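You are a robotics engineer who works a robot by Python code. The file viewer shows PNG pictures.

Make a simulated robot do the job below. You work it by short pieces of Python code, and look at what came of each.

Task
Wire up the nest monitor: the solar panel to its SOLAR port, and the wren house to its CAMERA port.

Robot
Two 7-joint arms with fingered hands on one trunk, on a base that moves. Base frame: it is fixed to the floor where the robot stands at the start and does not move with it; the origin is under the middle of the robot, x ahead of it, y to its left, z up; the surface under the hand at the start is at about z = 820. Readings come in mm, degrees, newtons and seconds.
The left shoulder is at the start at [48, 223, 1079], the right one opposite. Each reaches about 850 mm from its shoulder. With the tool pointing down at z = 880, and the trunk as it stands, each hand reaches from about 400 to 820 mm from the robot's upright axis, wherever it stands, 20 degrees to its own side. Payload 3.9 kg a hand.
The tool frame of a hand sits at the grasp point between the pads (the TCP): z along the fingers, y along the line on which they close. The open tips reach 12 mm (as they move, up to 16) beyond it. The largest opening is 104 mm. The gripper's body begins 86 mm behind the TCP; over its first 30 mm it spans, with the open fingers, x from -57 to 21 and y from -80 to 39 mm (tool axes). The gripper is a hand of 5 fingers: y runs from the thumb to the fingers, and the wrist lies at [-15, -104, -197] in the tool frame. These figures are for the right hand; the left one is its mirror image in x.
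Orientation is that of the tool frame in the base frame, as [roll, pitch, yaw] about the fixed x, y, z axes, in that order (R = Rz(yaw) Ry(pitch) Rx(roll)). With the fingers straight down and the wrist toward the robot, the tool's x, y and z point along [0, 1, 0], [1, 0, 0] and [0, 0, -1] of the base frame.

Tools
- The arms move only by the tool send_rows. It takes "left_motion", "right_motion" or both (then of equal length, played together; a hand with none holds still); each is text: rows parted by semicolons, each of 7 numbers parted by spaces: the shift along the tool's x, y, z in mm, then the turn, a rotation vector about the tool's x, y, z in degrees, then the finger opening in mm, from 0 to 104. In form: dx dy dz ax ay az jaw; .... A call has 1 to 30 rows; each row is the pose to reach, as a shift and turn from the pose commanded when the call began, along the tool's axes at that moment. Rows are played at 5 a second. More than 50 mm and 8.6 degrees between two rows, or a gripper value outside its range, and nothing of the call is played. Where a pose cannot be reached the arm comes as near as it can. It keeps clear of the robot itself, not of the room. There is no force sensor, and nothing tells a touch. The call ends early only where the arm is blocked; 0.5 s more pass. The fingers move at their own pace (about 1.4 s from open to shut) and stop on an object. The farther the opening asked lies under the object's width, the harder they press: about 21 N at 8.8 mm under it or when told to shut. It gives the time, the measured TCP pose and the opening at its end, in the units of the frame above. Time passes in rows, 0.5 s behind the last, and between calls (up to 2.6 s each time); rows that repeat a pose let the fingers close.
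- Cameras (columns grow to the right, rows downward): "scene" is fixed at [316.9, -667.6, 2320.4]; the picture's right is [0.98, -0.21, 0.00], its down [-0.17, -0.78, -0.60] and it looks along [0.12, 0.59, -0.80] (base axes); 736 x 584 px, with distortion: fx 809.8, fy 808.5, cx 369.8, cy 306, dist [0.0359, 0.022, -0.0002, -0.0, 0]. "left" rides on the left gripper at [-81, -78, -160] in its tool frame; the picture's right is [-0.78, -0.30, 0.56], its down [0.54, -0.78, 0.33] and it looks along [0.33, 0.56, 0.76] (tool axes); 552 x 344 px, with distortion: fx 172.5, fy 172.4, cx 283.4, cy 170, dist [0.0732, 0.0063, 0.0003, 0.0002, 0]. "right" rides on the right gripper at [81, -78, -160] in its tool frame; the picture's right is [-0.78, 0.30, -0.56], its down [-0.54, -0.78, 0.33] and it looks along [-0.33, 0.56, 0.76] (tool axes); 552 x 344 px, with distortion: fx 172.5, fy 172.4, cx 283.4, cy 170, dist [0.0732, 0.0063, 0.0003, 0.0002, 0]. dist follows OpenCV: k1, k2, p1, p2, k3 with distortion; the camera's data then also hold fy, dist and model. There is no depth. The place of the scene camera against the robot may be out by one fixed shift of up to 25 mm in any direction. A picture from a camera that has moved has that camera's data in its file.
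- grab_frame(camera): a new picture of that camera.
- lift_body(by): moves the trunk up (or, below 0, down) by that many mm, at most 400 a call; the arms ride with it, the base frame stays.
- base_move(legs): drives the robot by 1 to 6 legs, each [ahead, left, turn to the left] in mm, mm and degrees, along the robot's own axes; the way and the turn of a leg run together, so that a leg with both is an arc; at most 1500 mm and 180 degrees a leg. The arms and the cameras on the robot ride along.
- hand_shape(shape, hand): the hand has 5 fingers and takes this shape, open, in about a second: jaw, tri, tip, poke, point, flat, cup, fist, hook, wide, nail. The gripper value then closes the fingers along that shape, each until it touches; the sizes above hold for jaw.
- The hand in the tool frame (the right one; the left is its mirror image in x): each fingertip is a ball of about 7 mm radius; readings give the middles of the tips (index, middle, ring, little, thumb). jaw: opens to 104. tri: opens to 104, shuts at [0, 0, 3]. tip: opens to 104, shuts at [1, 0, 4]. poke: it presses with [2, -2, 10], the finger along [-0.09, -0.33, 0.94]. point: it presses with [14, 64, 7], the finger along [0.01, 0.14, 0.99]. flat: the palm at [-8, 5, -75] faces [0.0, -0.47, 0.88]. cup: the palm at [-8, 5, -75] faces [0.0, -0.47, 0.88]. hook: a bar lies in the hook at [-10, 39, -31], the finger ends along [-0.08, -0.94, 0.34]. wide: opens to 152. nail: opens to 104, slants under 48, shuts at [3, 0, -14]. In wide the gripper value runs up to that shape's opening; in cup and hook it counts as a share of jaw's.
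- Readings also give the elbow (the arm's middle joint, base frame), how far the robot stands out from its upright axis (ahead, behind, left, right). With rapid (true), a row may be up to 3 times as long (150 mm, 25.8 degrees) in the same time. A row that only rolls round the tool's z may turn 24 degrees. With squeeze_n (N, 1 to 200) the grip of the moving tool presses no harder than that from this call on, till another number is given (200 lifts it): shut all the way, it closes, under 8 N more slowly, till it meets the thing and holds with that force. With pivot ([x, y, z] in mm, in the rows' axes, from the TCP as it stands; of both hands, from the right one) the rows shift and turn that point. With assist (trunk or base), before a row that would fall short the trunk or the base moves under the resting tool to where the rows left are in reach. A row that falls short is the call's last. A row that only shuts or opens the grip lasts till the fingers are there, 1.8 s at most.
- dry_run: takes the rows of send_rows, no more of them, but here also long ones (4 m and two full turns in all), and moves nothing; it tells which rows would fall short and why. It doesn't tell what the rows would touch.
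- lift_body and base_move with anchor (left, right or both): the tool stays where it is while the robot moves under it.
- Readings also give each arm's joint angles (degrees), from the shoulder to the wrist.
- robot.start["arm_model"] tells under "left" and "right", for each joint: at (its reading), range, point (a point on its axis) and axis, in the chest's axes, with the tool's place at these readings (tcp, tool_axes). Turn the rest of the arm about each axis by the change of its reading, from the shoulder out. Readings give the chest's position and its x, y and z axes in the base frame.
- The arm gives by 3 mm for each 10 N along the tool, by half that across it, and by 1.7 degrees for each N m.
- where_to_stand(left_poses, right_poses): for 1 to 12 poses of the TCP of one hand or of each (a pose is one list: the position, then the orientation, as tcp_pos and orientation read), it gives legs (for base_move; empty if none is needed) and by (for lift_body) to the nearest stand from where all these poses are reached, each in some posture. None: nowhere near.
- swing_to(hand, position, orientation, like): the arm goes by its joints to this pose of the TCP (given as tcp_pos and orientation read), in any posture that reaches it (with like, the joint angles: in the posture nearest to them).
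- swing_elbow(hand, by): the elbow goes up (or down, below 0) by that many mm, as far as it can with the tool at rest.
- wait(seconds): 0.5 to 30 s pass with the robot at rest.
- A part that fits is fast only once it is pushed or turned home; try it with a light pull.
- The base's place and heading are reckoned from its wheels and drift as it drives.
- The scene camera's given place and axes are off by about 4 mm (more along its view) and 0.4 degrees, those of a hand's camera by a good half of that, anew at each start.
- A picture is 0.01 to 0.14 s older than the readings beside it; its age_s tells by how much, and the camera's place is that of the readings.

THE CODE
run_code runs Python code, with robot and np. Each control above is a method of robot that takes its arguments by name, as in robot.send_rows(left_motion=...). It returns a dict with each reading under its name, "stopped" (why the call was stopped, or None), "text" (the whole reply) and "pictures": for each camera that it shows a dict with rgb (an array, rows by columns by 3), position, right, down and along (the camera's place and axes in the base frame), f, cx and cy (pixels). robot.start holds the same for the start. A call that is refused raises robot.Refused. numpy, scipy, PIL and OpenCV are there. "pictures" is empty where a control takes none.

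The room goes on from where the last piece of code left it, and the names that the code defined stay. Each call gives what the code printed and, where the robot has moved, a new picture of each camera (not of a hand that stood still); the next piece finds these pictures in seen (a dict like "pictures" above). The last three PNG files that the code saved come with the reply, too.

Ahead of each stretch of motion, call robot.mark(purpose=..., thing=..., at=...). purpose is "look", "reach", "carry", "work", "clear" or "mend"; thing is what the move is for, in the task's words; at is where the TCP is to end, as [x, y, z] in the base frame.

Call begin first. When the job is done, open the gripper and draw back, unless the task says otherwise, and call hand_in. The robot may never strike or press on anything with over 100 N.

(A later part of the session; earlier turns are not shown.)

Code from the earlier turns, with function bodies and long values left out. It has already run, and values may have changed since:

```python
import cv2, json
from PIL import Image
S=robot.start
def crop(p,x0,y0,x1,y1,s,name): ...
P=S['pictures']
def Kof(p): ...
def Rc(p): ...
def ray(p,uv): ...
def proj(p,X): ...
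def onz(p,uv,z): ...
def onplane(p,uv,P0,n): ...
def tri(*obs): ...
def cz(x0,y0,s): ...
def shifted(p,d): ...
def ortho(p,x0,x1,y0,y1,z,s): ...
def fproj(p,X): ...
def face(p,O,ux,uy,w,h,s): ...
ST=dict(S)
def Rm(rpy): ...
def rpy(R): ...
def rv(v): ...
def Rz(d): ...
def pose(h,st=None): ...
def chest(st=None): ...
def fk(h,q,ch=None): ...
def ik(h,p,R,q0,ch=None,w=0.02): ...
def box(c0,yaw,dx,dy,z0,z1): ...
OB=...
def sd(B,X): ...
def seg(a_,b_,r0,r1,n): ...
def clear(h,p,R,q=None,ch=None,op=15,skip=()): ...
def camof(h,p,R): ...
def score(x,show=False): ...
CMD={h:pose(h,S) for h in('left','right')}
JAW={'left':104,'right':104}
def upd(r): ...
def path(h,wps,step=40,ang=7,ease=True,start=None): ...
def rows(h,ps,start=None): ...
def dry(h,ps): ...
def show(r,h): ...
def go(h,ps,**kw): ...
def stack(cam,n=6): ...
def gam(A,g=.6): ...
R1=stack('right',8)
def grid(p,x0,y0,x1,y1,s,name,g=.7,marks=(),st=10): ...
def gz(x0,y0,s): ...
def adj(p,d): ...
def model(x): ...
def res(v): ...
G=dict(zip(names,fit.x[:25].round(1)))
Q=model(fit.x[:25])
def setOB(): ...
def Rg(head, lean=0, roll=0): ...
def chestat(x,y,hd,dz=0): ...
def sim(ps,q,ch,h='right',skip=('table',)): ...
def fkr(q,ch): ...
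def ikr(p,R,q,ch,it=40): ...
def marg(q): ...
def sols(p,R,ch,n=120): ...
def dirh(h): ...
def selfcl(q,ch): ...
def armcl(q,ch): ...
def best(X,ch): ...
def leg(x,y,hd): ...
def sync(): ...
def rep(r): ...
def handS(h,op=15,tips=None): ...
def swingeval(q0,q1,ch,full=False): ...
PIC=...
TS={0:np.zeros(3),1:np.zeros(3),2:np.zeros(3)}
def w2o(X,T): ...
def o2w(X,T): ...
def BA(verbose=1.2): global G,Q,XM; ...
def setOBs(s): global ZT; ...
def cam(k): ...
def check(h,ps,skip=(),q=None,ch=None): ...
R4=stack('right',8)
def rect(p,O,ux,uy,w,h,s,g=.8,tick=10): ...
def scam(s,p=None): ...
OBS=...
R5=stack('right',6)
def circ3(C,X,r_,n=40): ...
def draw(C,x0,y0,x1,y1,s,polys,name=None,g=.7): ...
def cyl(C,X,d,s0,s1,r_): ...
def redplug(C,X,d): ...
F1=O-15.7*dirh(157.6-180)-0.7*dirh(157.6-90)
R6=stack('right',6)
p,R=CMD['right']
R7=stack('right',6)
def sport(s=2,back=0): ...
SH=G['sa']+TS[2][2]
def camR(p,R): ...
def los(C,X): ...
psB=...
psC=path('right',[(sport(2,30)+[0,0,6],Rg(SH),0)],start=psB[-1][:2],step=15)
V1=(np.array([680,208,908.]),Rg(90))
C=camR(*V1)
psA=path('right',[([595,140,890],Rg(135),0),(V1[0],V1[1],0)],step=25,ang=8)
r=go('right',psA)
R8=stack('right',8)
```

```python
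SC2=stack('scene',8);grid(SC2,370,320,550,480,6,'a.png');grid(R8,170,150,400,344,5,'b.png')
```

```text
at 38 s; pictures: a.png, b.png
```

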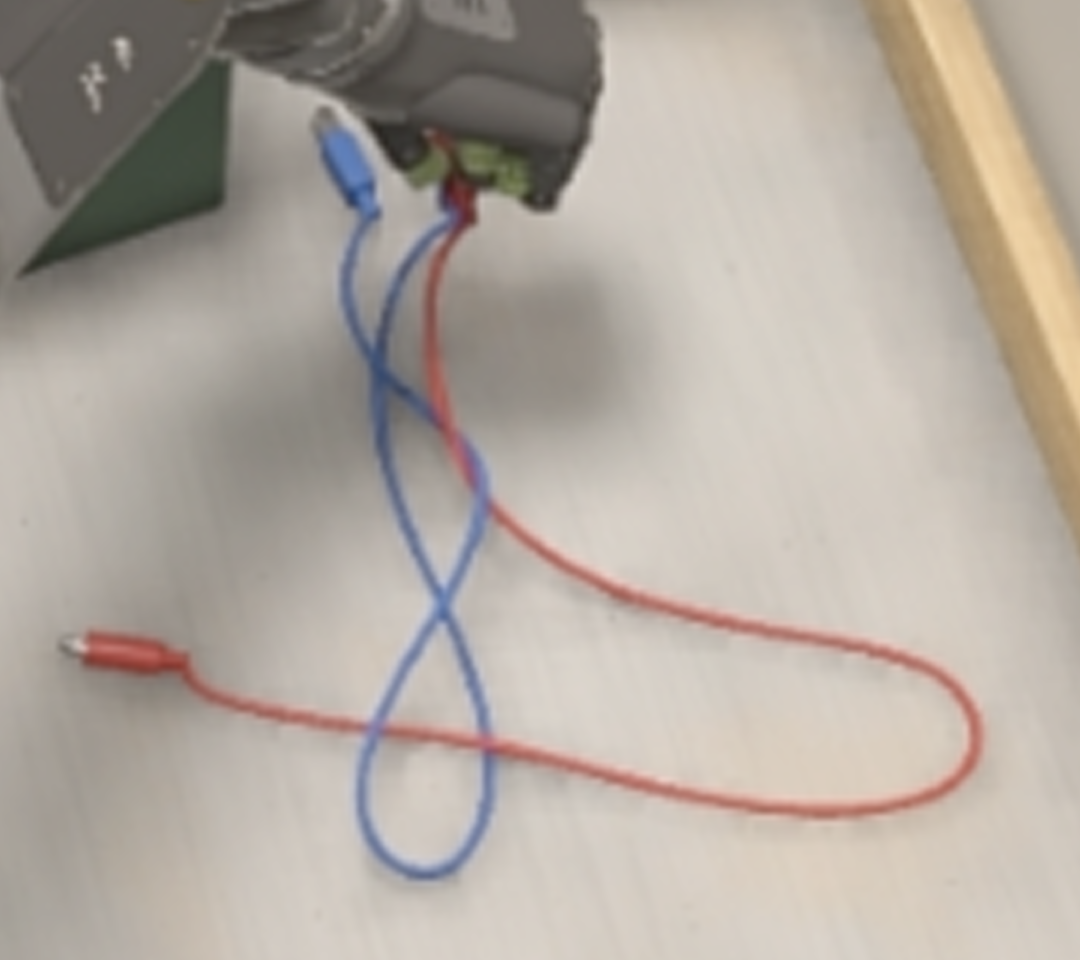

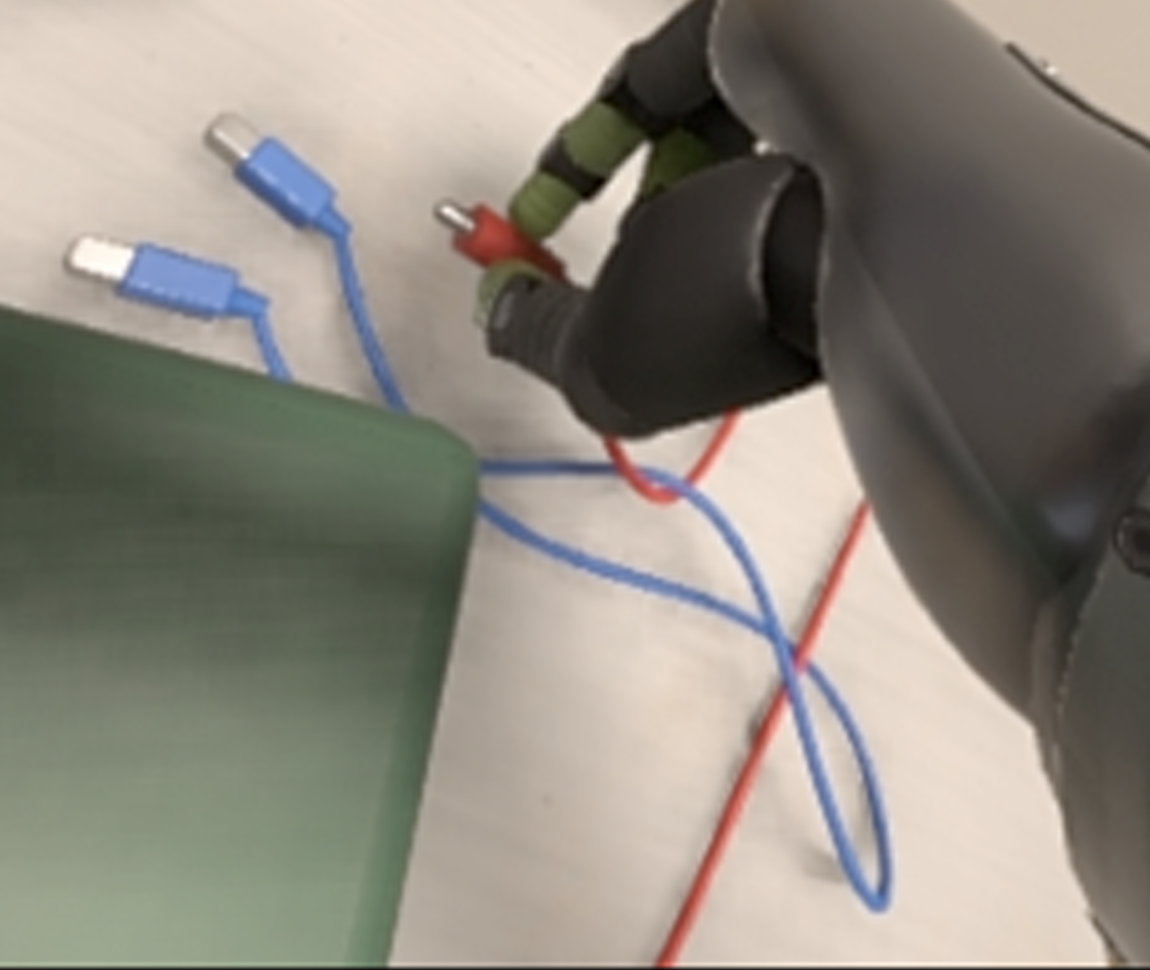

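```python
g8=gz(0,0,5)
OBS+=[('R8','sbnf',g8(690,750),1.),('R8','stnf',g8(657,540),1.),('R8','pln',g8(999,570),.7),('R8','mtnb',gz(170,150,5)(468,445),2.)]
BA();setOBs(2);SH=G['sa']+TS[2][2];print(sport(),SH)
UP=(sport(2,29)*[1,1,0]+[0,0,922],Rg(SH,0,-4))
psB=path('right',[([701,215,920],Rg(45,0,-5),0),([700,252,930],Rg(10,0,-10),0),([680,330,934],Rg(3,0,-10),0),(UP[0],UP[1],0)],step=24,ang=8)
q=check('right',psB,skip=('table',));print(dry('right',psB))
```

```text
{'zt': 820.7, 'mx': 500.5, 'my': 252.0, 'ma': 9.6, 'mL': 277.0, 'mD': 117.4, 'mH': 194.2, 'sx': 690.0, 'sy': 371.3, 'sa': -0.9, 'sW': 116.0, 'sD': 126.6, 'sH': 80.8, 'wx': 487.5, 'wy': 626.2, 'wa': 0.4, 'wW': 118.7, 'wD': 128.2, 'wH': 265.7, 'plx': 19.8, 'plz': 102.3, 'ptx': 105.4, 'ptz': 224.5, 'py0': -40.4, 'py1': 157.0}
bias {'scene': [12.46, 1.11, 2.36, 0.17, -0.14, -0.15], 'right': [2.27, 2.23, -0.63, 0.1, -0.17, 0.31], 'left': [0.75, 1.0, 2.43, 0.15, -0.06, 0.06]}
T {0: [0.0, 0.0, 0.0], 1: [-5.73, -12.71, -0.34], 2: [-3.44, -11.67, -0.41]}
{'r1t': [531.1, 140.8, 823.2], 'r2t': [517.1, 104.7, 822.4]}
out [('R', 'mtnf', [-2.5, -0.8]), ('R3', 'stnf', [-0.3, -2.6])]
pn {'R': [0.1, 0.1, -0.1, -0.0, -0.1, 0.0], 'L0': [0.1, 0.1, 0.0, 0.0, -0.0, 0.0], 'L1': [-0.0, 0.1, 0.2, 0.0, 0.0, -0.0], 'R2': [0.0, -0.0, -0.0, 0.0, 0.0, -0.0], 'R3': [-0.0, -0.1, 0.1, 0.0, -0.0, 0.0], 'R4': [0.1, 0.1, 0.1, 0.0, -0.0, -0.0], 'R5': [-0.0, 0.0, -0.0, 0.0, -0.0, -0.0], 'R8': [0.0, 0.2, -0.1, -0.0, -0.0, 0.0]}
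[687.7 416.9 863. ] -1.3337600352561325
[683.1 208.1 909.1] 0 [ 68.  71. -90. 102.  42. -53.  70.] 0.0 292 {'mon': (34, 15)}
[688.4 208.6 911.1] 0 [ 68.  68. -89. 101.  42. -59.  77.] 0.0 291 {'mon': (30, 15)}
[693.2 209.5 913.1] 0 [ 69.  66. -88. 100.  42. -65.  83.] 0.0 291 {'mon': (29, 15)}
[697.  210.8 915.2] 0 [ 69.  63. -87.  98.  43. -71.  88.] 0.0 291 {'mon': (30, 15)}
[699.6 212.4 917.3] 0 [ 70.  61. -87.  96.  44. -76.  94.] 0.0 292 {'mon': (33, 15)}
[700.9 214.4 919.4] 0 [ 70.  58. -86.  94.  46. -82.  99.] 0.0 291 {'mon': (37, 47)}
[701.  217.3 921.6] 0 [ 70.  56. -85.  91.  48. -86. 105.] 0.0 290 {}
[700.9 223.2 924. ] 0 [ 71.  54. -84.  89.  50. -90. 111.] 0.0 289 {}
[700.7 231.6 926.4] 0 [ 71.  51. -82.  87.  52. -94. 117.] 0.0 288 {}
[700.3 242.  928.5] 0 [ 71.  49. -81.  84.  54. -98. 123.] 0.0 286 {}
[699.7 255.4 930.4] 0 [  71.   46.  -80.   81.   56. -101.  129.] 0.0 281 {}
[694.6 278.  932.1] 0 [  71.   43.  -79.   81.   57. -104.  133.] 0.0 275 {'mon': (32, 42), 'panel': (28, 8)}
[688.3 300.3 933.3] 0 [  71.   40.  -79.   81.   58. -106.  137.] 0.0 270 {'mon': (22, 33), 'panel': (15, 8)}
[681.9 322.7 933.9] 0 [  71.   38.  -79.   80.   58. -108.  141.] 0.0 264 {'mon': (18, 33), 'sbase': (35, 8), 'panel': (16, 0)}
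[676.2 345.2 933.6] 0 [  71.   34.  -79.   79.   58. -110.  144.] 0.0 257 {'mon': (15, 33), 'sbase': (26, 8), 'panel': (22, 0)}
[670.7 367.6 931.4] 0 [  71.   30.  -80.   77.   58. -112.  147.] 0.0 248 {'mon': (13, 33), 'sbase': (23, 0), 'panel': (28, 0)}
[665.3 389.9 927.9] 0 [  71.   26.  -80.   74.   58. -114.  150.] 0.0 240 {'mon': (11, 33), 'sbase': (24, 0), 'panel': (33, 1)}
[660.8 408.8 924. ] 0 [  72.   22.  -83.   71.   60. -114.  152.] 0.0 234 {'mon': (10, 33), 'sbase': (25, 0), 'panel': (37, 1)}
[658.7 417.6 922. ] 0 [  73.   20.  -84.   70.   61. -114.  153.] 0.0 231 {'mon': (9, 33), 'sbase': (26, 0), 'panel': (39, 1)}
every row is in reach
right fingertips at the last pose, as now bent (base frame): [[660.0, 408.0, 918.0], [651.0, 417.0, 974.0], [634.0, 420.0, 982.0], [623.0, 422.0, 987.0], [660.0, 429.0, 921.0]]
at 38 s; pictures: scene
```

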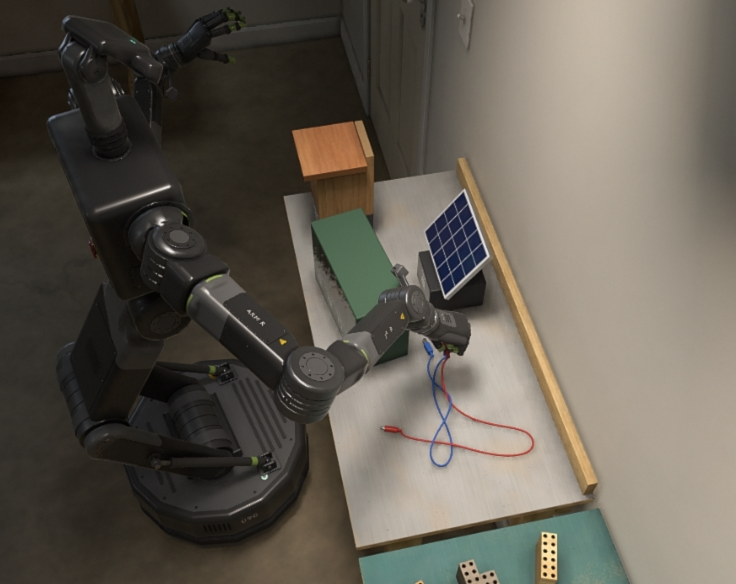

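```python
UP=(sport(2,25)*[1,1,0]+[0,0,925],Rg(SH,0,-4))
psB=path('right',[([701,215,920],Rg(45,0,-5),0),([700,252,930],Rg(10,0,-10),0),([680,330,935],Rg(3,0,-10),0),(UP[0],UP[1],0)],step=24,ang=8)
r=go('right',psB);print(r['right_fingertips'])
R9=stack('right',8);PIC['R9']=(R9,'right',2);SC3=stack('scene',8)
grid(R9,0,0,552,344,2.4,'a.png',marks=fproj(cam('R9'),w2o(list(Q.values()),TS[2])))
Image.fromarray(np.hstack([grid(q,240,170,310,230,10,None) for q in(R8,R9)])).save('c.png')
grid(SC3,340,180,550,480,4,'b.png')
```

```text
t 43.0 stopped: None tcp [662.7, 416.6, 924.7] [-176.0, 0.1, -1.4] open 0.0 q [76.6, 20.8, -89.6, 69.8, 65.8, -111.5, 154.3] elbow [502.7, 246.7, 1177.8]
  meas-cmd [ 0.  -0.9 -0.3] [ 0.   0.1 -0.1]
[[2.7, 1.7, 4.6], [-9.0, -3.9, -50.4], [-25.2, -6.7, -58.0], [-35.4, -8.2, -64.0], [-3.3, -5.6, 2.7]]
at 45 s; pictures: scene, right, a.png, c.png, b.png
```

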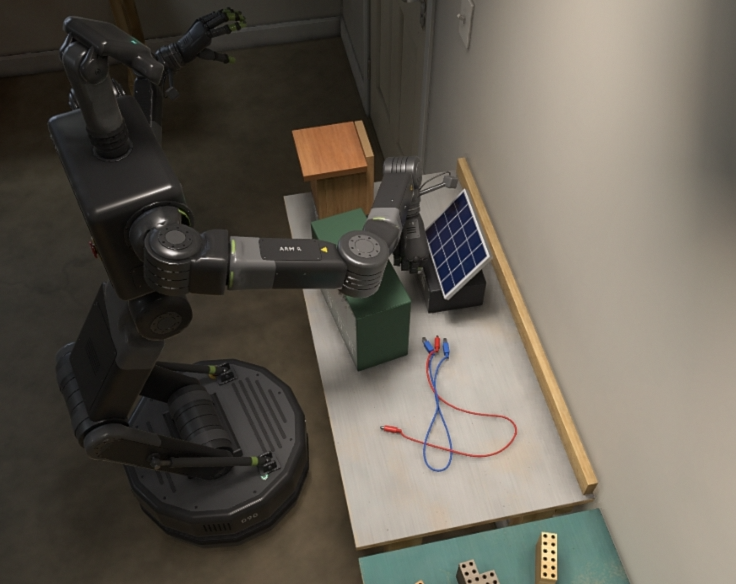

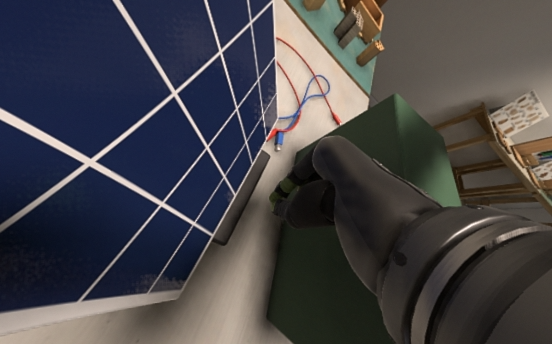

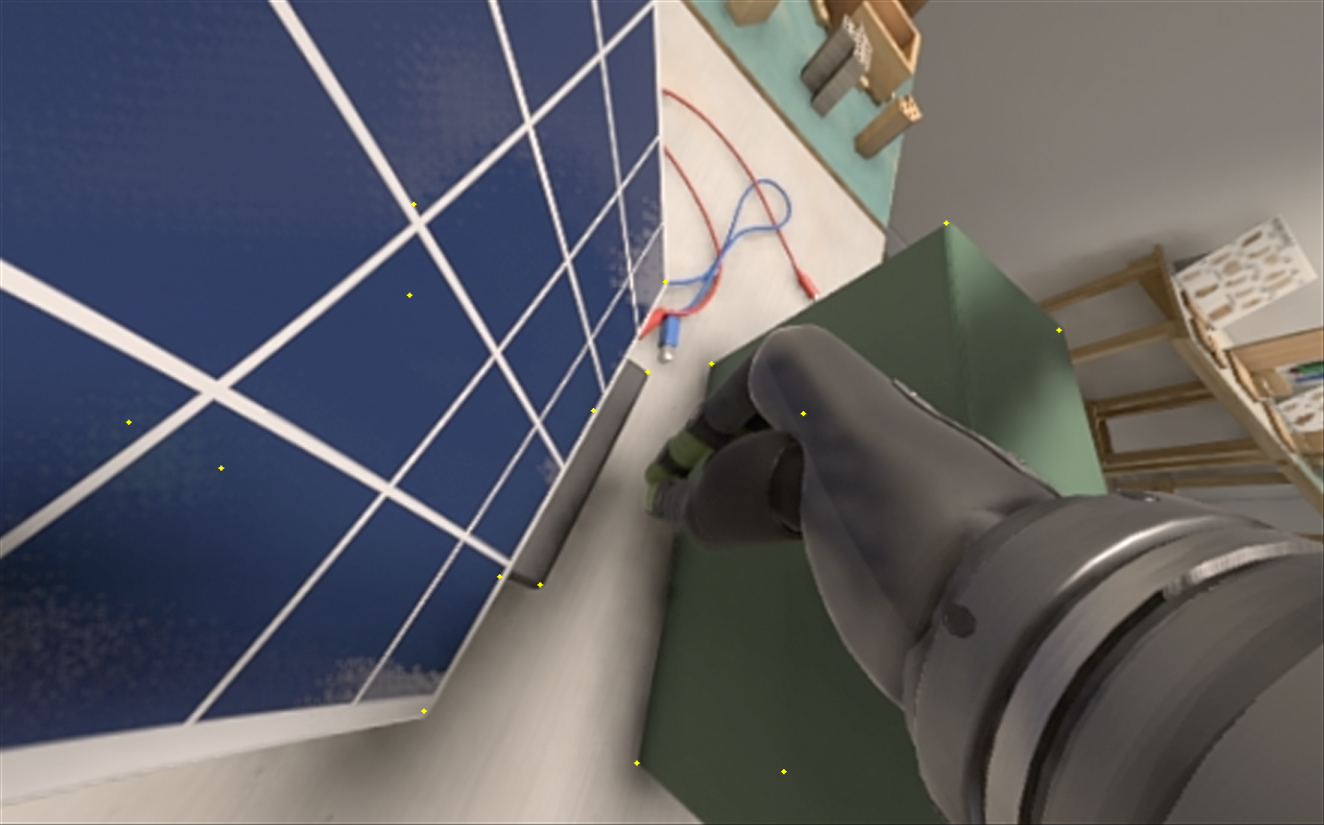

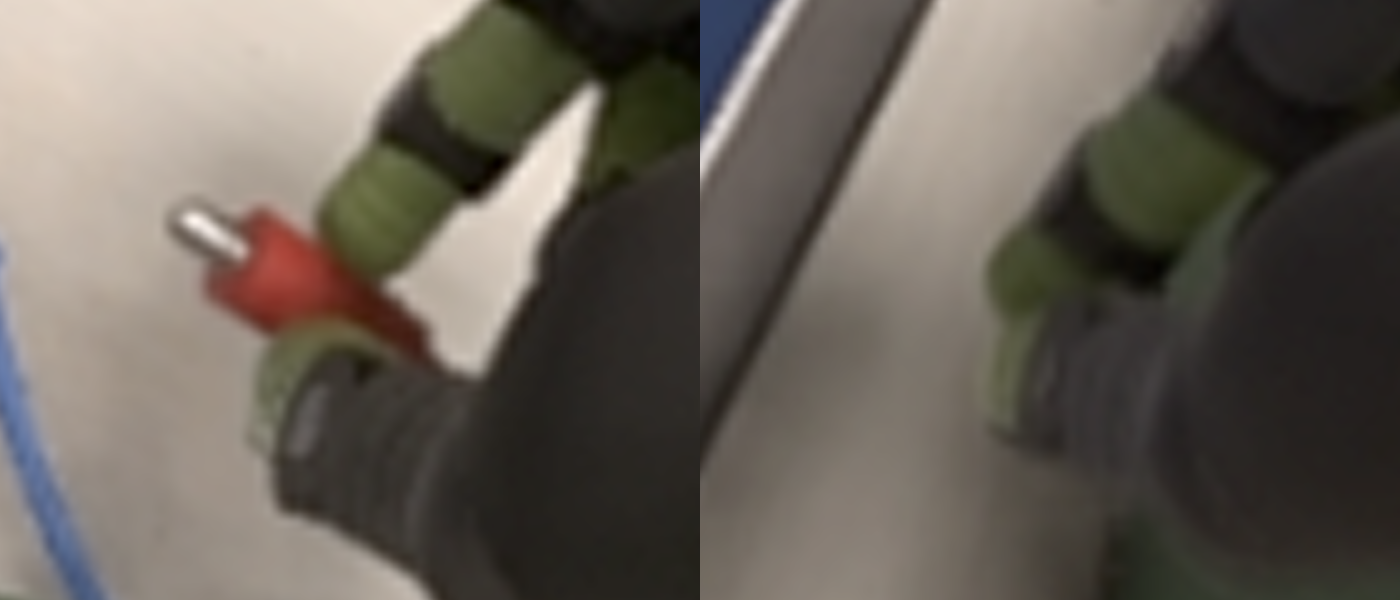

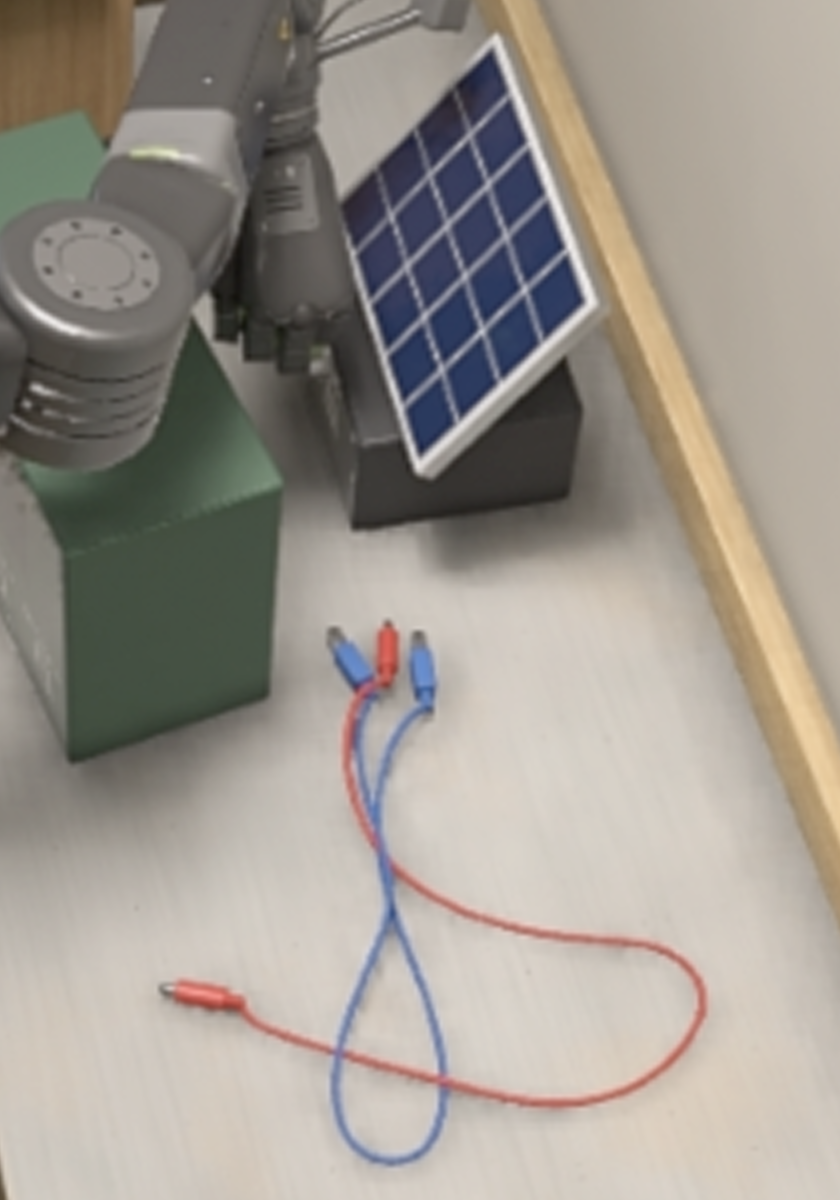

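```python
def plugS(kind='red',lean=0,grip=17,zt=6):
    d=rv([0,lean,0]).T@[1,0,0];d=np.array([np.cos(np.radians(lean)),0,np.sin(np.radians(lean))])
    o=np.array([0,0,zt]);L=9.5 if kind=='red' else 13;r1,r2=(6,2.75) if kind=='red' else(9,6.5)
    return np.array(seg(o+d*(grip-r1*.5),o+d*(grip-37),r1,r1,6)+seg(o+d*grip,o+d*(grip+L-r2*.5),r2,r2,3))
def plugcl(p,R,s):
    X=p+s[:,:3]@R.T;return {k:round(float((sd(Bx,X)-s[:,3]).min()),1) for k,Bx in OB.items() if (sd(Bx,X)-s[:,3]).min()<25}
fine=path('right',[(p,R,0) for p,R,j in psB],start=V1,step=3,ang=2,ease=False)
print(min([(plugcl(p,R,plugS()).get('panel',99),p.round().tolist()) for p,R,j in fine]))
print(Rg(0,35)@[np.cos(np.radians(35)),0,np.sin(np.radians(35))])
Image.fromarray(rect(scam(2,SC3),[600,100,826],[0,-1,0],[1,0,0],(-240,160),(-130,190),3.2,tick=50)).save('a.png')
Image.fromarray(rect(scam(2),[600,100,823],[0,-1,0],[1,0,0],(-240,160),(-130,230),3,tick=50)).save('b.png')
```

```text
(-2.0, [683.0, 316.0, 935.0])
[ 1.  0. -0.]
at 45 s; pictures: a.png, b.png
```

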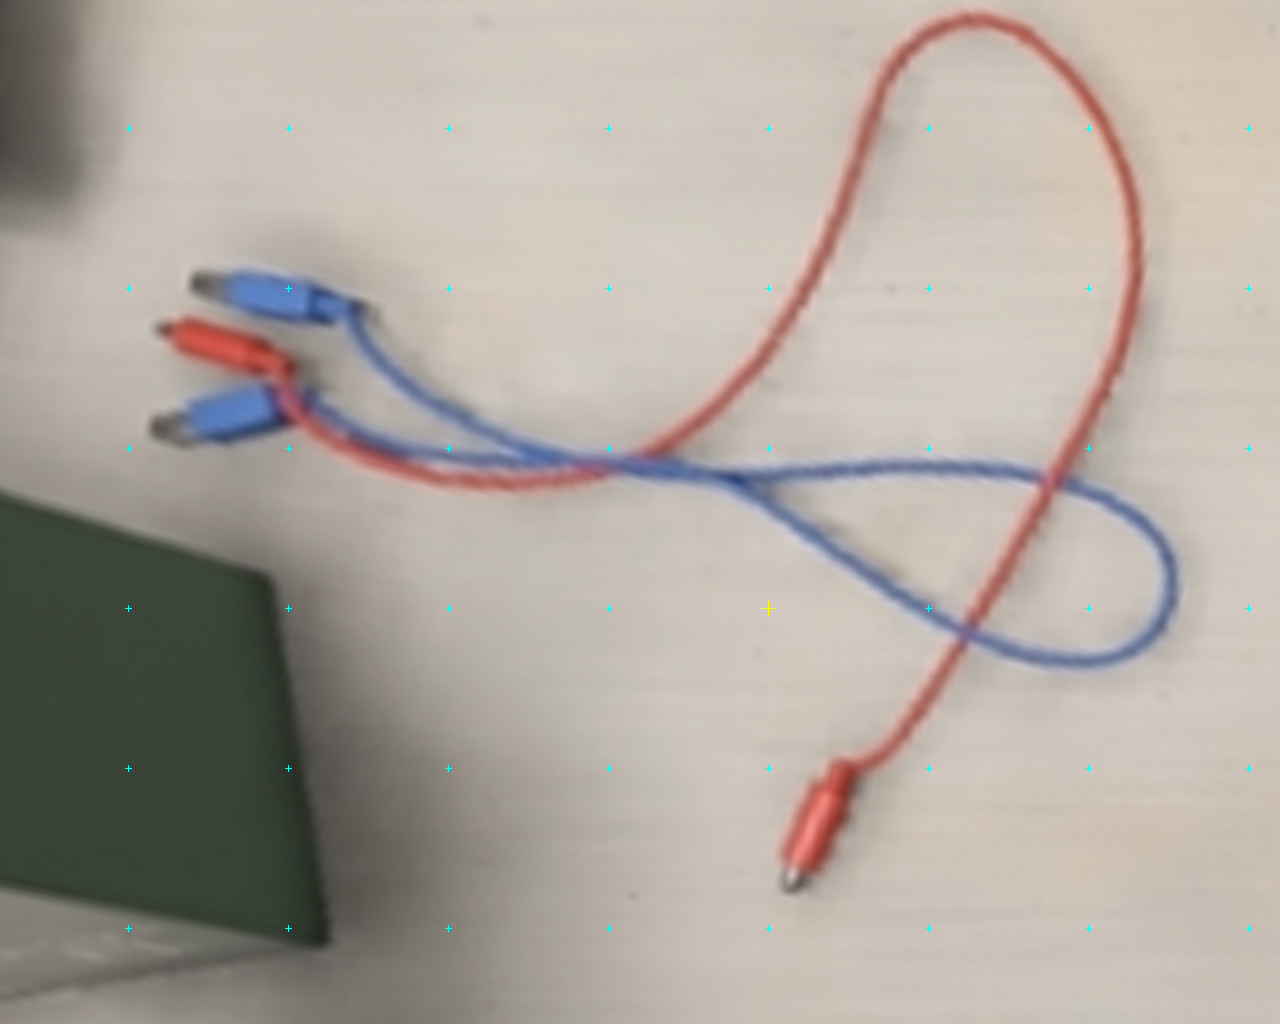

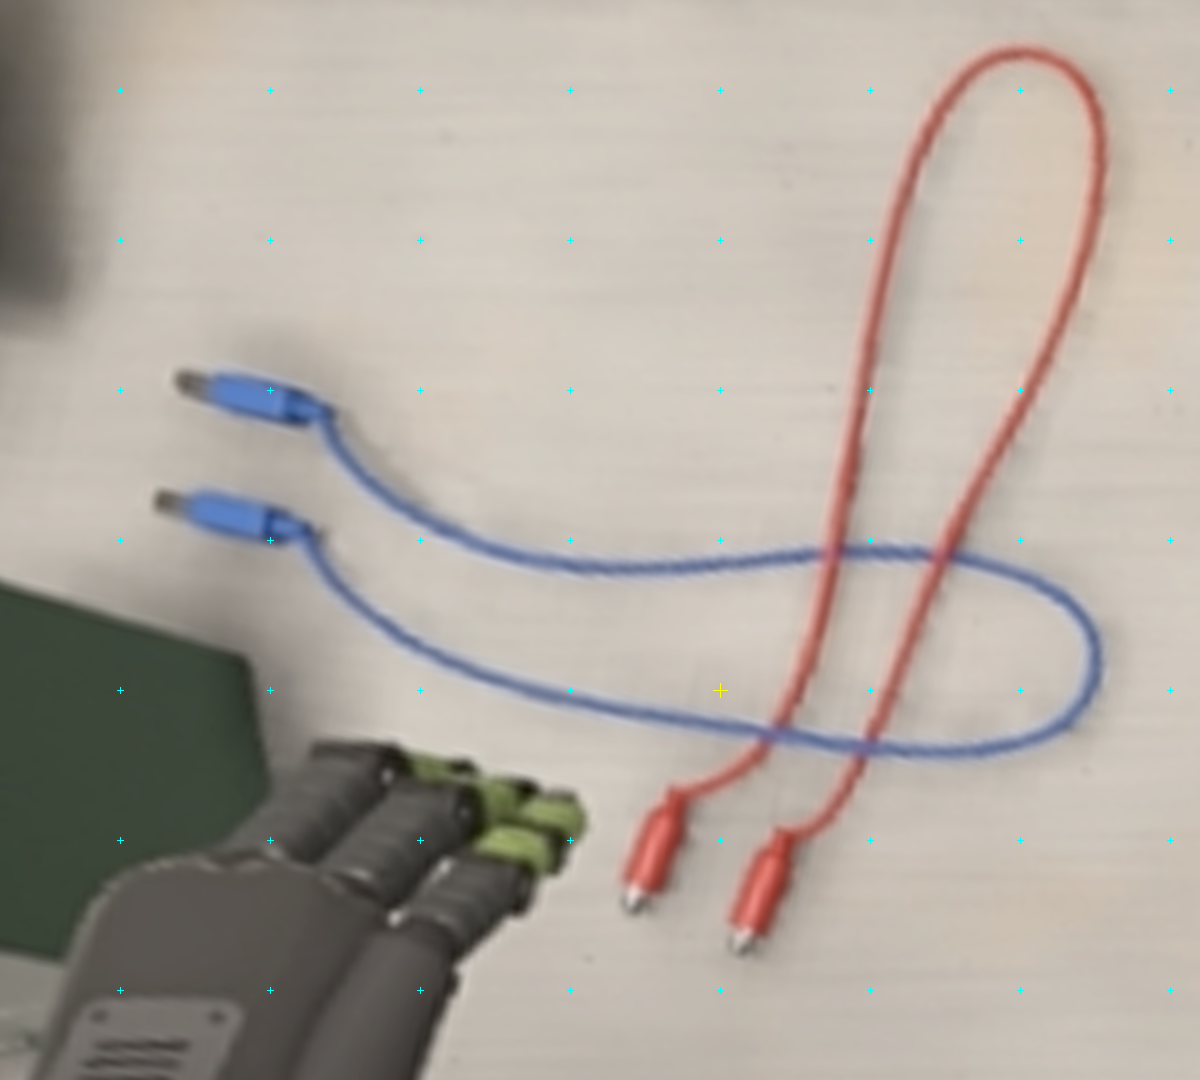

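```python
g9=gz(0,0,2.4)
Image.fromarray(np.hstack([rect(q,[680,265,828],[0,-1,0],[1,0,0],(-40,45),(-45,40),7,tick=10) for q in(cam('R8'),scam(2,SC3))])).save('a.png')
Image.fromarray(np.hstack([grid(R8,175,165,250,230,10,None),grid(R9,255,105,305,170,10,None)])).save('b.png')
Image.fromarray(np.hstack([grid(R4,295,120,335,160,12,None),grid(R5,315,112,355,152,12,None),grid(R1,125,90,165,130,12,None)])).save('c.png')
```

```text
at 45 s; pictures: a.png, b.png, c.png
```

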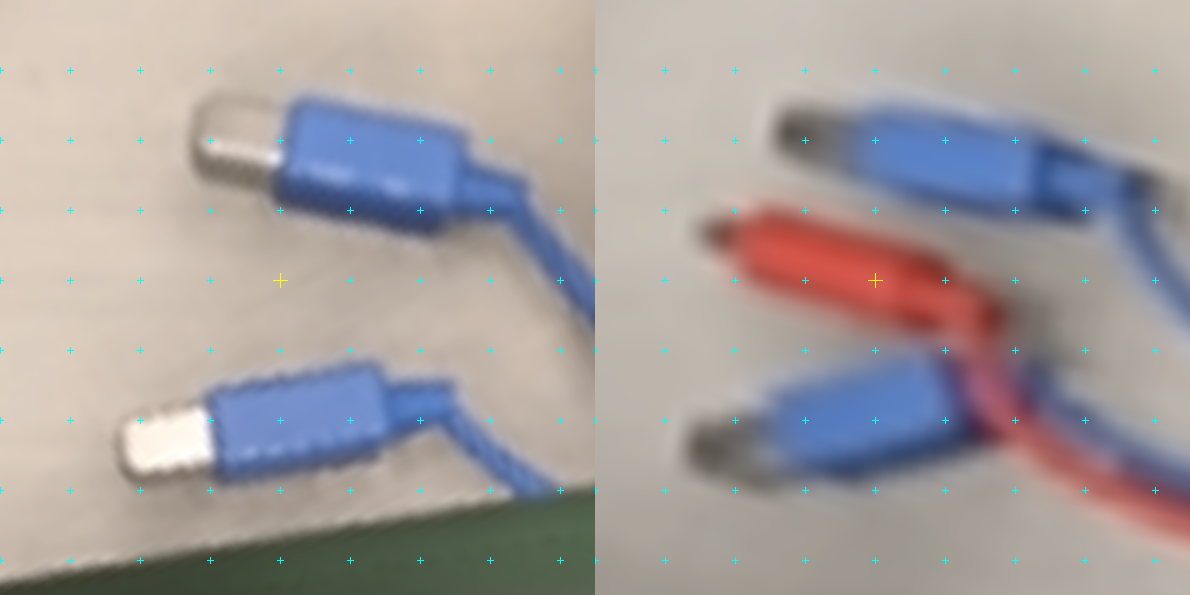

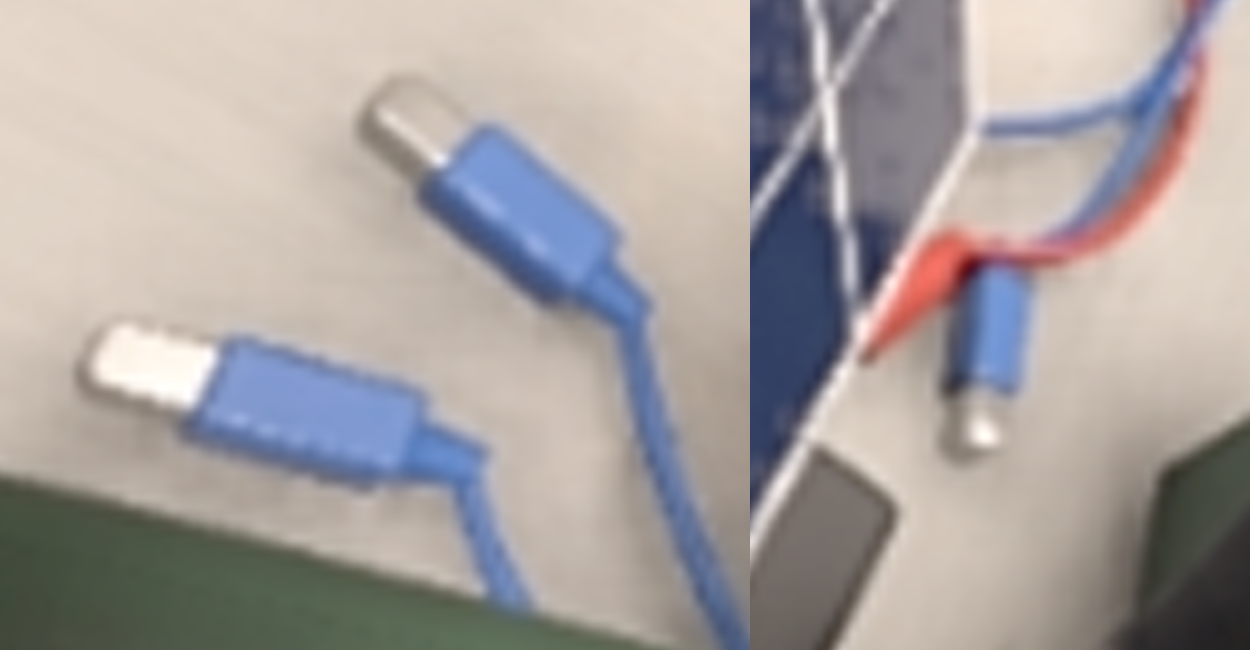

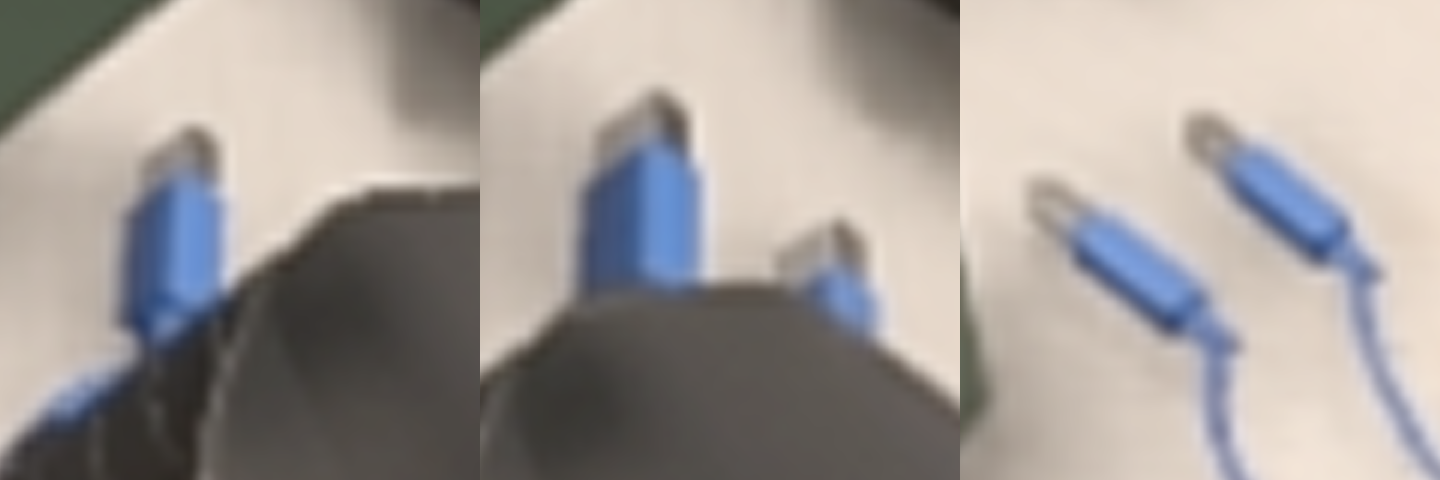

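```python
ch=chest();MH=G['ma']+TS[2][2]
def mport(sv,s=2,back=0): return w2o(Q['mbnf']+Rz(G['ma'])@[-back,sv,43.0],TS[s])
print(mport(172),mport(103.3),MH)
qn=np.array(ST['right_joint angles'])
for lean in(35,45):
    X=(np.array([683,272,832.]),Rg(76,lean));m,q=best(X,ch);print('pick',lean,round(m),q.round(),clear('right',*X,q,ch,op=50))
    for roll in(0,-20,-35,-50,-65):
        for back in(14,45):
            X=(mport(172,2,back),Rg(MH,lean,roll));m,q=best(X,ch)
            print('  ',lean,roll,back,round(m),None if q is None else (q.round(),round(selfcl(q,ch)),clear('right',*X,q,ch,op=8)))
```

```text
[468.6 410.8 863.7] [479.5 343.  863.7] 9.184570913736936
pick 35 40 [ 22.  62. -50.  94.  28. -25.  91.] {'table': (2, 8), 'mon': (-18, 49)}
   35 0 14 -28 (array([  -6.,    5.,  -45.,  119.,  -54., -114.,  131.]), -47, {'table': (34, 8), 'mon': (5, 0)})
   35 0 45 -43 (array([ -11.,    6.,  -47.,  122.,  -58., -114.,  132.]), -72, {'table': (34, 8), 'mon': (36, 0)})
   35 -20 14 1 (array([   0.,   21.,  -48.,  130.,  -23., -114.,  153.]), 6, {'table': (30, 0), 'mon': (5, 0)})
   35 -20 45 -15 (array([  -5.,   21.,  -50.,  133.,  -28., -114.,  153.]), -24, {'table': (30, 0), 'mon': (36, 0)})
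   35 -35 14 7 (array([  -6.,   26.,  -39.,  135.,  -10., -101.,  159.]), 11, {'table': (28, 0), 'mon': (5, 0)})
   35 -35 45 2 (array([  -3.,   34.,  -49.,  138.,   -9., -102.,  170.]), 3, {'table': (28, 0), 'mon': (36, 0)})
   35 -50 14 7 (array([-18.,  24., -22., 137.,   3., -84., 153.]), 27, {'table': (26, 0), 'mon': (5, 0)})
   35 -50 45 4 (array([-24.,  24., -23., 140.,  -1., -82., 154.]), 14, {'table': (26, 0), 'mon': (36, 0)})
   35 -65 14 9 (array([  44.,   64., -100.,  135.,    4.,  -53., -138.]), 63, {'table': (22, 3), 'mon': (5, 0)})
   35 -65 45 6 (array([  40.,   65., -101.,  138.,   -3.,  -56., -136.]), 40, {'table': (22, 3), 'mon': (36, 0)})
pick 45 54 [ 12.  59. -39.  90.  39. -14.  80.] {'table': (2, 8), 'mon': (1, 49)}
   45 0 14 -31 (array([  -3.,   12.,  -54.,  118.,  -55., -114.,  145.]), -51, {'table': (34, 8), 'mon': (5, 0)})
   45 0 45 -34 (array([  -9.,   12.,  -55.,  120.,  -60., -113.,  145.]), -56, {'table': (34, 8), 'mon': (36, 0)})
   45 -20 14 -3 (array([   6.,   27.,  -62.,  128.,  -26., -114.,  171.]), -5, {'table': (31, 0), 'mon': (5, 0)})
   45 -20 45 -22 (array([  -0.,   26.,  -62.,  131.,  -33., -114.,  169.]), -36, {'table': (31, 0), 'mon': (36, 0)})
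   45 -35 14 -5 (array([ -6.,  28., -47., 134., -21., -97., 171.]), -9, {'table': (28, 0), 'mon': (5, 0)})
   45 -35 45 -16 (array([-12.,  28., -48., 136., -27., -97., 171.]), -27, {'table': (28, 0), 'mon': (36, 0)})
   45 -50 14 8 (array([  54.,   48., -114.,  136.,    2.,  -85., -127.]), 15, {'table': (26, 0), 'mon': (5, 0)})
   45 -50 45 -9 (array([  51.,   48., -116.,  139.,   -3.,  -90., -125.]), -15, {'table': (26, 0), 'mon': (36, 0)})
   45 -65 14 9 (array([-30.,  16., -12., 135.,   7., -64., 153.]), 24, {'table': (21, 3), 'mon': (5, 0)})
   45 -65 45 4 (array([  41.,   59., -107.,  138.,  -14.,  -69., -122.]), 7, {'table': (21, 3), 'mon': (36, 0)})
at 45 s; pictures: none, as the robot has not moved
```

```python
bx,by,bh=ST['robot x, y, heading'];ch0=chest()
def chrel(x,y,hd):
    bx,by,bh=ST['robot x, y, heading'];c_=chest();M=Rz(hd-bh);return np.array([x,y,0])+M@(c_[0]-[bx,by,0]),M@c_[1]
for st_ in[(0,450,15),(-40,440,15),(-40,500,15),(0,560,15),(0,560,0),(-40,560,15),(30,640,0)]:
    c_=chrel(*st_);print(st_,[(roll,[round(best((mport(172,2,back),Rg(MH,45,roll)),c_)[0]) for back in(14,50)]) for roll in(0,-15,-30,-45)],round(best((np.array([430,190,890.]),Rg(30,45,-10)),c_)[0]))
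print(robot.grab_frame(camera='right')['right_elbow'])
F1=np.array([686,284.3,826.7]);H1=76
SP=(F1-23*dirh(H1))*[1,1,0]+[0,0,875];print(SP)
JAW['right']=0
psE=path('right',[([672,370,945],Rg(2,0,-8),4),([678,290,950],Rg(6,5,-12),10),([692,240,935],Rg(35,25,-10),20),([684,250,890],Rg(70,43,-2),23),(SP,Rg(H1,45),23)],step=35,ang=8)
q=check('right',psE)
```

```text
(0, 450, 15) [(0, [7, 3]), (-15, [11, 3]), (-30, [20, 4]), (-45, [24, 19])] 11
(-40, 440, 15) [(0, [12, 8]), (-15, [17, 11]), (-30, [23, 19]), (-45, [31, 25])] 17
(-40, 500, 15) [(0, [14, 12]), (-15, [19, 18]), (-30, [25, 23]), (-45, [27, 21])] 20
(0, 560, 15) [(0, [16, 15]), (-15, [22, 17]), (-30, [19, 14]), (-45, [19, 14])] 19
(0, 560, 0) [(0, [17, 10]), (-15, [26, 17]), (-30, [29, 23]), (-45, [29, 23])] 26
(-40, 560, 15) [(0, [18, 17]), (-15, [23, 22]), (-30, [26, 20]), (-45, [25, 20])] 25
(30, 640, 0) [(0, [27, 22]), (-15, [23, 18]), (-30, [22, 17]), (-45, [24, 18])] 31
Traceback (most recent call last):
  File "code42", line 7, in <module>
    print(robot.grab_frame(camera='right')['right_elbow'])
          ~~~~~~~~~~~~~~~~~~~~~~~~~~~~~~~~^^^^^^^^^^^^^^^
KeyError: 'right_elbow'
at 45 s; pictures: none, as the robot has not moved
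```

```python
F1=np.array([686,284.3,826.7]);H1=76
SP=(F1-23*dirh(H1))*[1,1,0]+[0,0,872];print(SP)
JAW['right']=0
psE=path('right',[([672,370,945],Rg(2,0,-8),4),([682,295,960],Rg(8,5,-12),10),([695,250,935],Rg(35,24,-10),20),([686,255,895],Rg(68,42,-3),23),(SP,Rg(H1,45),23)],step=35,ang=8)
q=check('right',psE)
```

```text
[680.4 262.  872. ]
[666.1 401.4 933. ] 1 [  77.   24.  -89.   73.   66. -111.  153.] 0.0 243 {'mon': (14, 33), 'sbase': (27, 0), 'panel': (34, 0)}
[671.8 370.9 944.7] 4 [  78.   31.  -88.   79.   66. -109.  149.] 0.0 256 {'mon': (16, 33), 'sbase': (34, 0), 'panel': (31, 0)}
[676.1 339.  952.8] 6 [  79.   38.  -88.   84.   65. -106.  147.] 0.0 268 {'mon': (16, 33), 'panel': (30, 0)}
[680.1 306.6 959. ] 9 [  79.   44.  -88.   89.   64. -103.  144.] 0.0 275 {'mon': (15, 32), 'panel': (35, 8)}
[684.6 283.8 958.8] 12 [ 78.  50. -88.  95.  60. -97. 140.] 0.0 279 {'mon': (21, 42), 'panel': (38, 8)}
[689.  268.1 953.4] 15 [ 77.  56. -89.  99.  55. -90. 137.] 0.0 278 {'mon': (26, 43)}
[692.8 256.3 945.5] 18 [ 75.  60. -90. 103.  49. -82. 135.] 0.0 276 {'mon': (28, 44)}
[694.9 250.3 937.2] 20 [ 73.  64. -91. 105.  44. -73. 133.] 0.0 275 {'mon': (18, 15)}
[694.7 250.1 930. ] 21 [ 71.  68. -92. 107.  39. -64. 131.] 0.0 275 {'mon': (8, 15)}
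[693.5 250.7 923.2] 22 [ 68.  70. -92. 108.  34. -55. 130.] 0.0 275 {'mon': (7, 15)}
[691.6 251.6 915.8] 22 [ 66.  73. -93. 107.  29. -44. 129.] 0.0 278 {'mon': (14, 15)}
[689.  253.  906.9] 23 [ 63.  74. -93. 105.  22. -34. 130.] 0.0 283 {'mon': (19, 14)}
[686.2 254.9 895.8] 23 [ 58.  75. -92. 102.  13. -23. 134.] 0.0 291 {'mon': (23, 13)}
[682.6 259.1 880.8] 23 [ 51.  74. -87.  98.  -0. -15. 142.] 0.0 297 {'mon': (23, 13)}
[680.4 262.  872. ] 23 [ 45.  73. -82.  96.  -8. -11. 146.] 0.0 297 {'mon': (22, 11)}
at 45 s; pictures: none, as the robot has not moved
```

```python
psE=path('right',[([672,370,945],Rg(2,0,-8),4),([686,295,962],Rg(8,5,-12),10),([706,240,938],Rg(35,24,-10),20),([690,248,895],Rg(68,42,-3),23),(SP,Rg(H1,45),23)],step=35,ang=8)
q=check('right',psE[5:]);d=dry('right',psE);print(d)
if d.startswith('every row'):
    robot.mark(purpose='mend',thing='dropped red cable plug',at=[682,270,832])
    r=go('right',psE);print(r['right_fingertips'])
    R10=stack('right',8);PIC['R10']=(R10,'right',2)
    grid(R10,150,110,350,280,6,'a.png')
```

```text
[696.5 263.3 955.9] 15 [ 78.  56. -90.  98.  56. -89. 136.] 0.0 283 {'mon': (35, 43)}
[702.5 248.3 948.4] 18 [ 77.  61. -91. 101.  51. -81. 133.] 0.0 283 {'mon': (39, 46)}
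[705.8 240.5 940.3] 20 [ 74.  65. -92. 103.  45. -72. 131.] 0.0 282 {'mon': (29, 15)}
[705.5 240.2 933. ] 21 [ 72.  68. -92. 105.  40. -63. 129.] 0.0 282 {'mon': (22, 15)}
[703.4 241.  925.6] 22 [ 70.  71. -93. 105.  36. -53. 128.] 0.0 284 {'mon': (20, 15)}
[699.9 242.5 917.4] 22 [ 67.  73. -94. 105.  31. -43. 127.] 0.0 287 {'mon': (25, 15)}
[695.4 244.7 907.7] 23 [ 64.  74. -94. 104.  24. -32. 129.] 0.0 291 {'mon': (29, 54)}
[690.4 247.8 895.9] 23 [ 59.  75. -93. 101.  14. -22. 133.] 0.0 297 {'mon': (31, 13)}
[684.1 256.1 880.7] 23 [ 51.  74. -87.  97.   0. -14. 141.] 0.0 298 {'mon': (26, 11)}
[680.4 262.  872. ] 23 [ 45.  73. -81.  96.  -8. -11. 145.] 0.0 297 {'mon': (22, 11)}
every row is in reach
right fingertips at the last pose, as now bent (base frame): [[684.0, 265.0, 871.0], [666.0, 220.0, 903.0], [660.0, 204.0, 898.0], [656.0, 192.0, 893.0], [676.0, 261.0, 867.0]]
t 49.0 stopped: None tcp [680.8, 262.6, 873.2] [179.8, -45.1, 76.1] open 24.0 q [41.0, 71.8, -77.1, 94.7, -4.8, -10.5, 141.1] elbow [342.7, -10.9, 1169.2]
  meas-cmd [0.4 0.6 1.2] [ 0.1 -0.2 -0. ]
[[0.6, 18.1, 3.9], [-8.7, -4.3, -46.7], [-24.6, -7.5, -54.8], [-36.5, -8.2, -62.2], [-0.5, -18.8, 2.2]]
at 49 s; pictures: scene, right, a.png
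```

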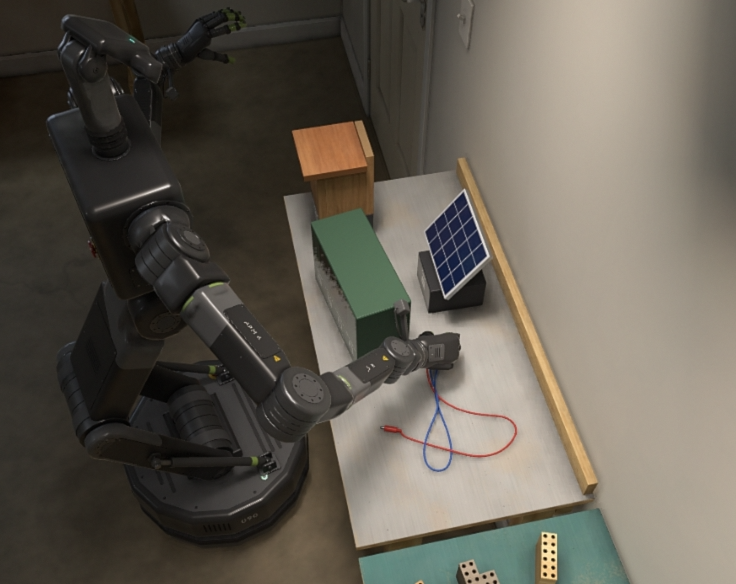

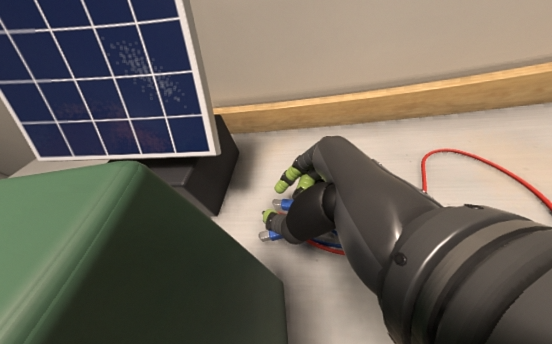

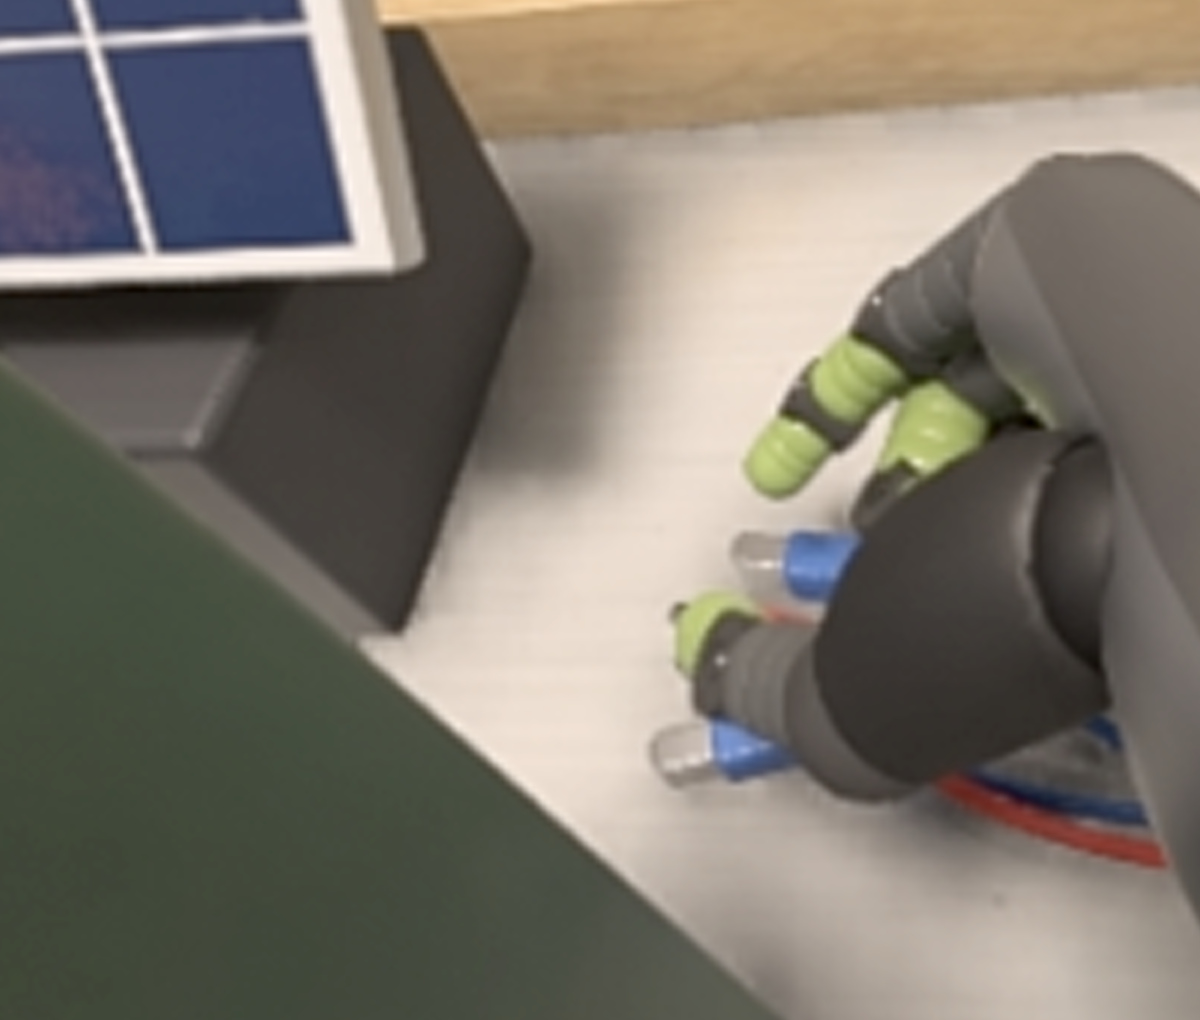

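```python
PIC['R7']=(R7,'right',2);PIC['S3']=(SC3,'scene',0)
def wcam(k):
    q=cam(k);T=TS[PIC[k][2]];q['position']=o2w(q['position'],T)
    for a_ in('right','down','along'): q[a_]=Rz(-T[2])@q[a_]
    return q
e1=Q['ptn']-Q['pln'];e2=Q['plf']-Q['pln'];n1,n2=np.linalg.norm(e1),np.linalg.norm(e2);e1/=n1;e2/=n2;print(n1,n2)
ims=[]
for k in('S3','R','R2','R3','R4','R5','R7','R8','R9','R10'):
    A_=rect(wcam(k),Q['pln'],-e2,e1,(-205,10),(-10,160),1.5,tick=1000);cv2.putText(A_,k,(3,15),0,.5,(255,255,0));ims.append(A_)
ims+=[ims[0]*0]*2
Image.fromarray(np.vstack([np.hstack(ims[i:i+4]) for i in(0,4,8)])).save('a.png')
```

```text
149.13661821205724 197.42615882601137
at 49 s; pictures: a.png
```

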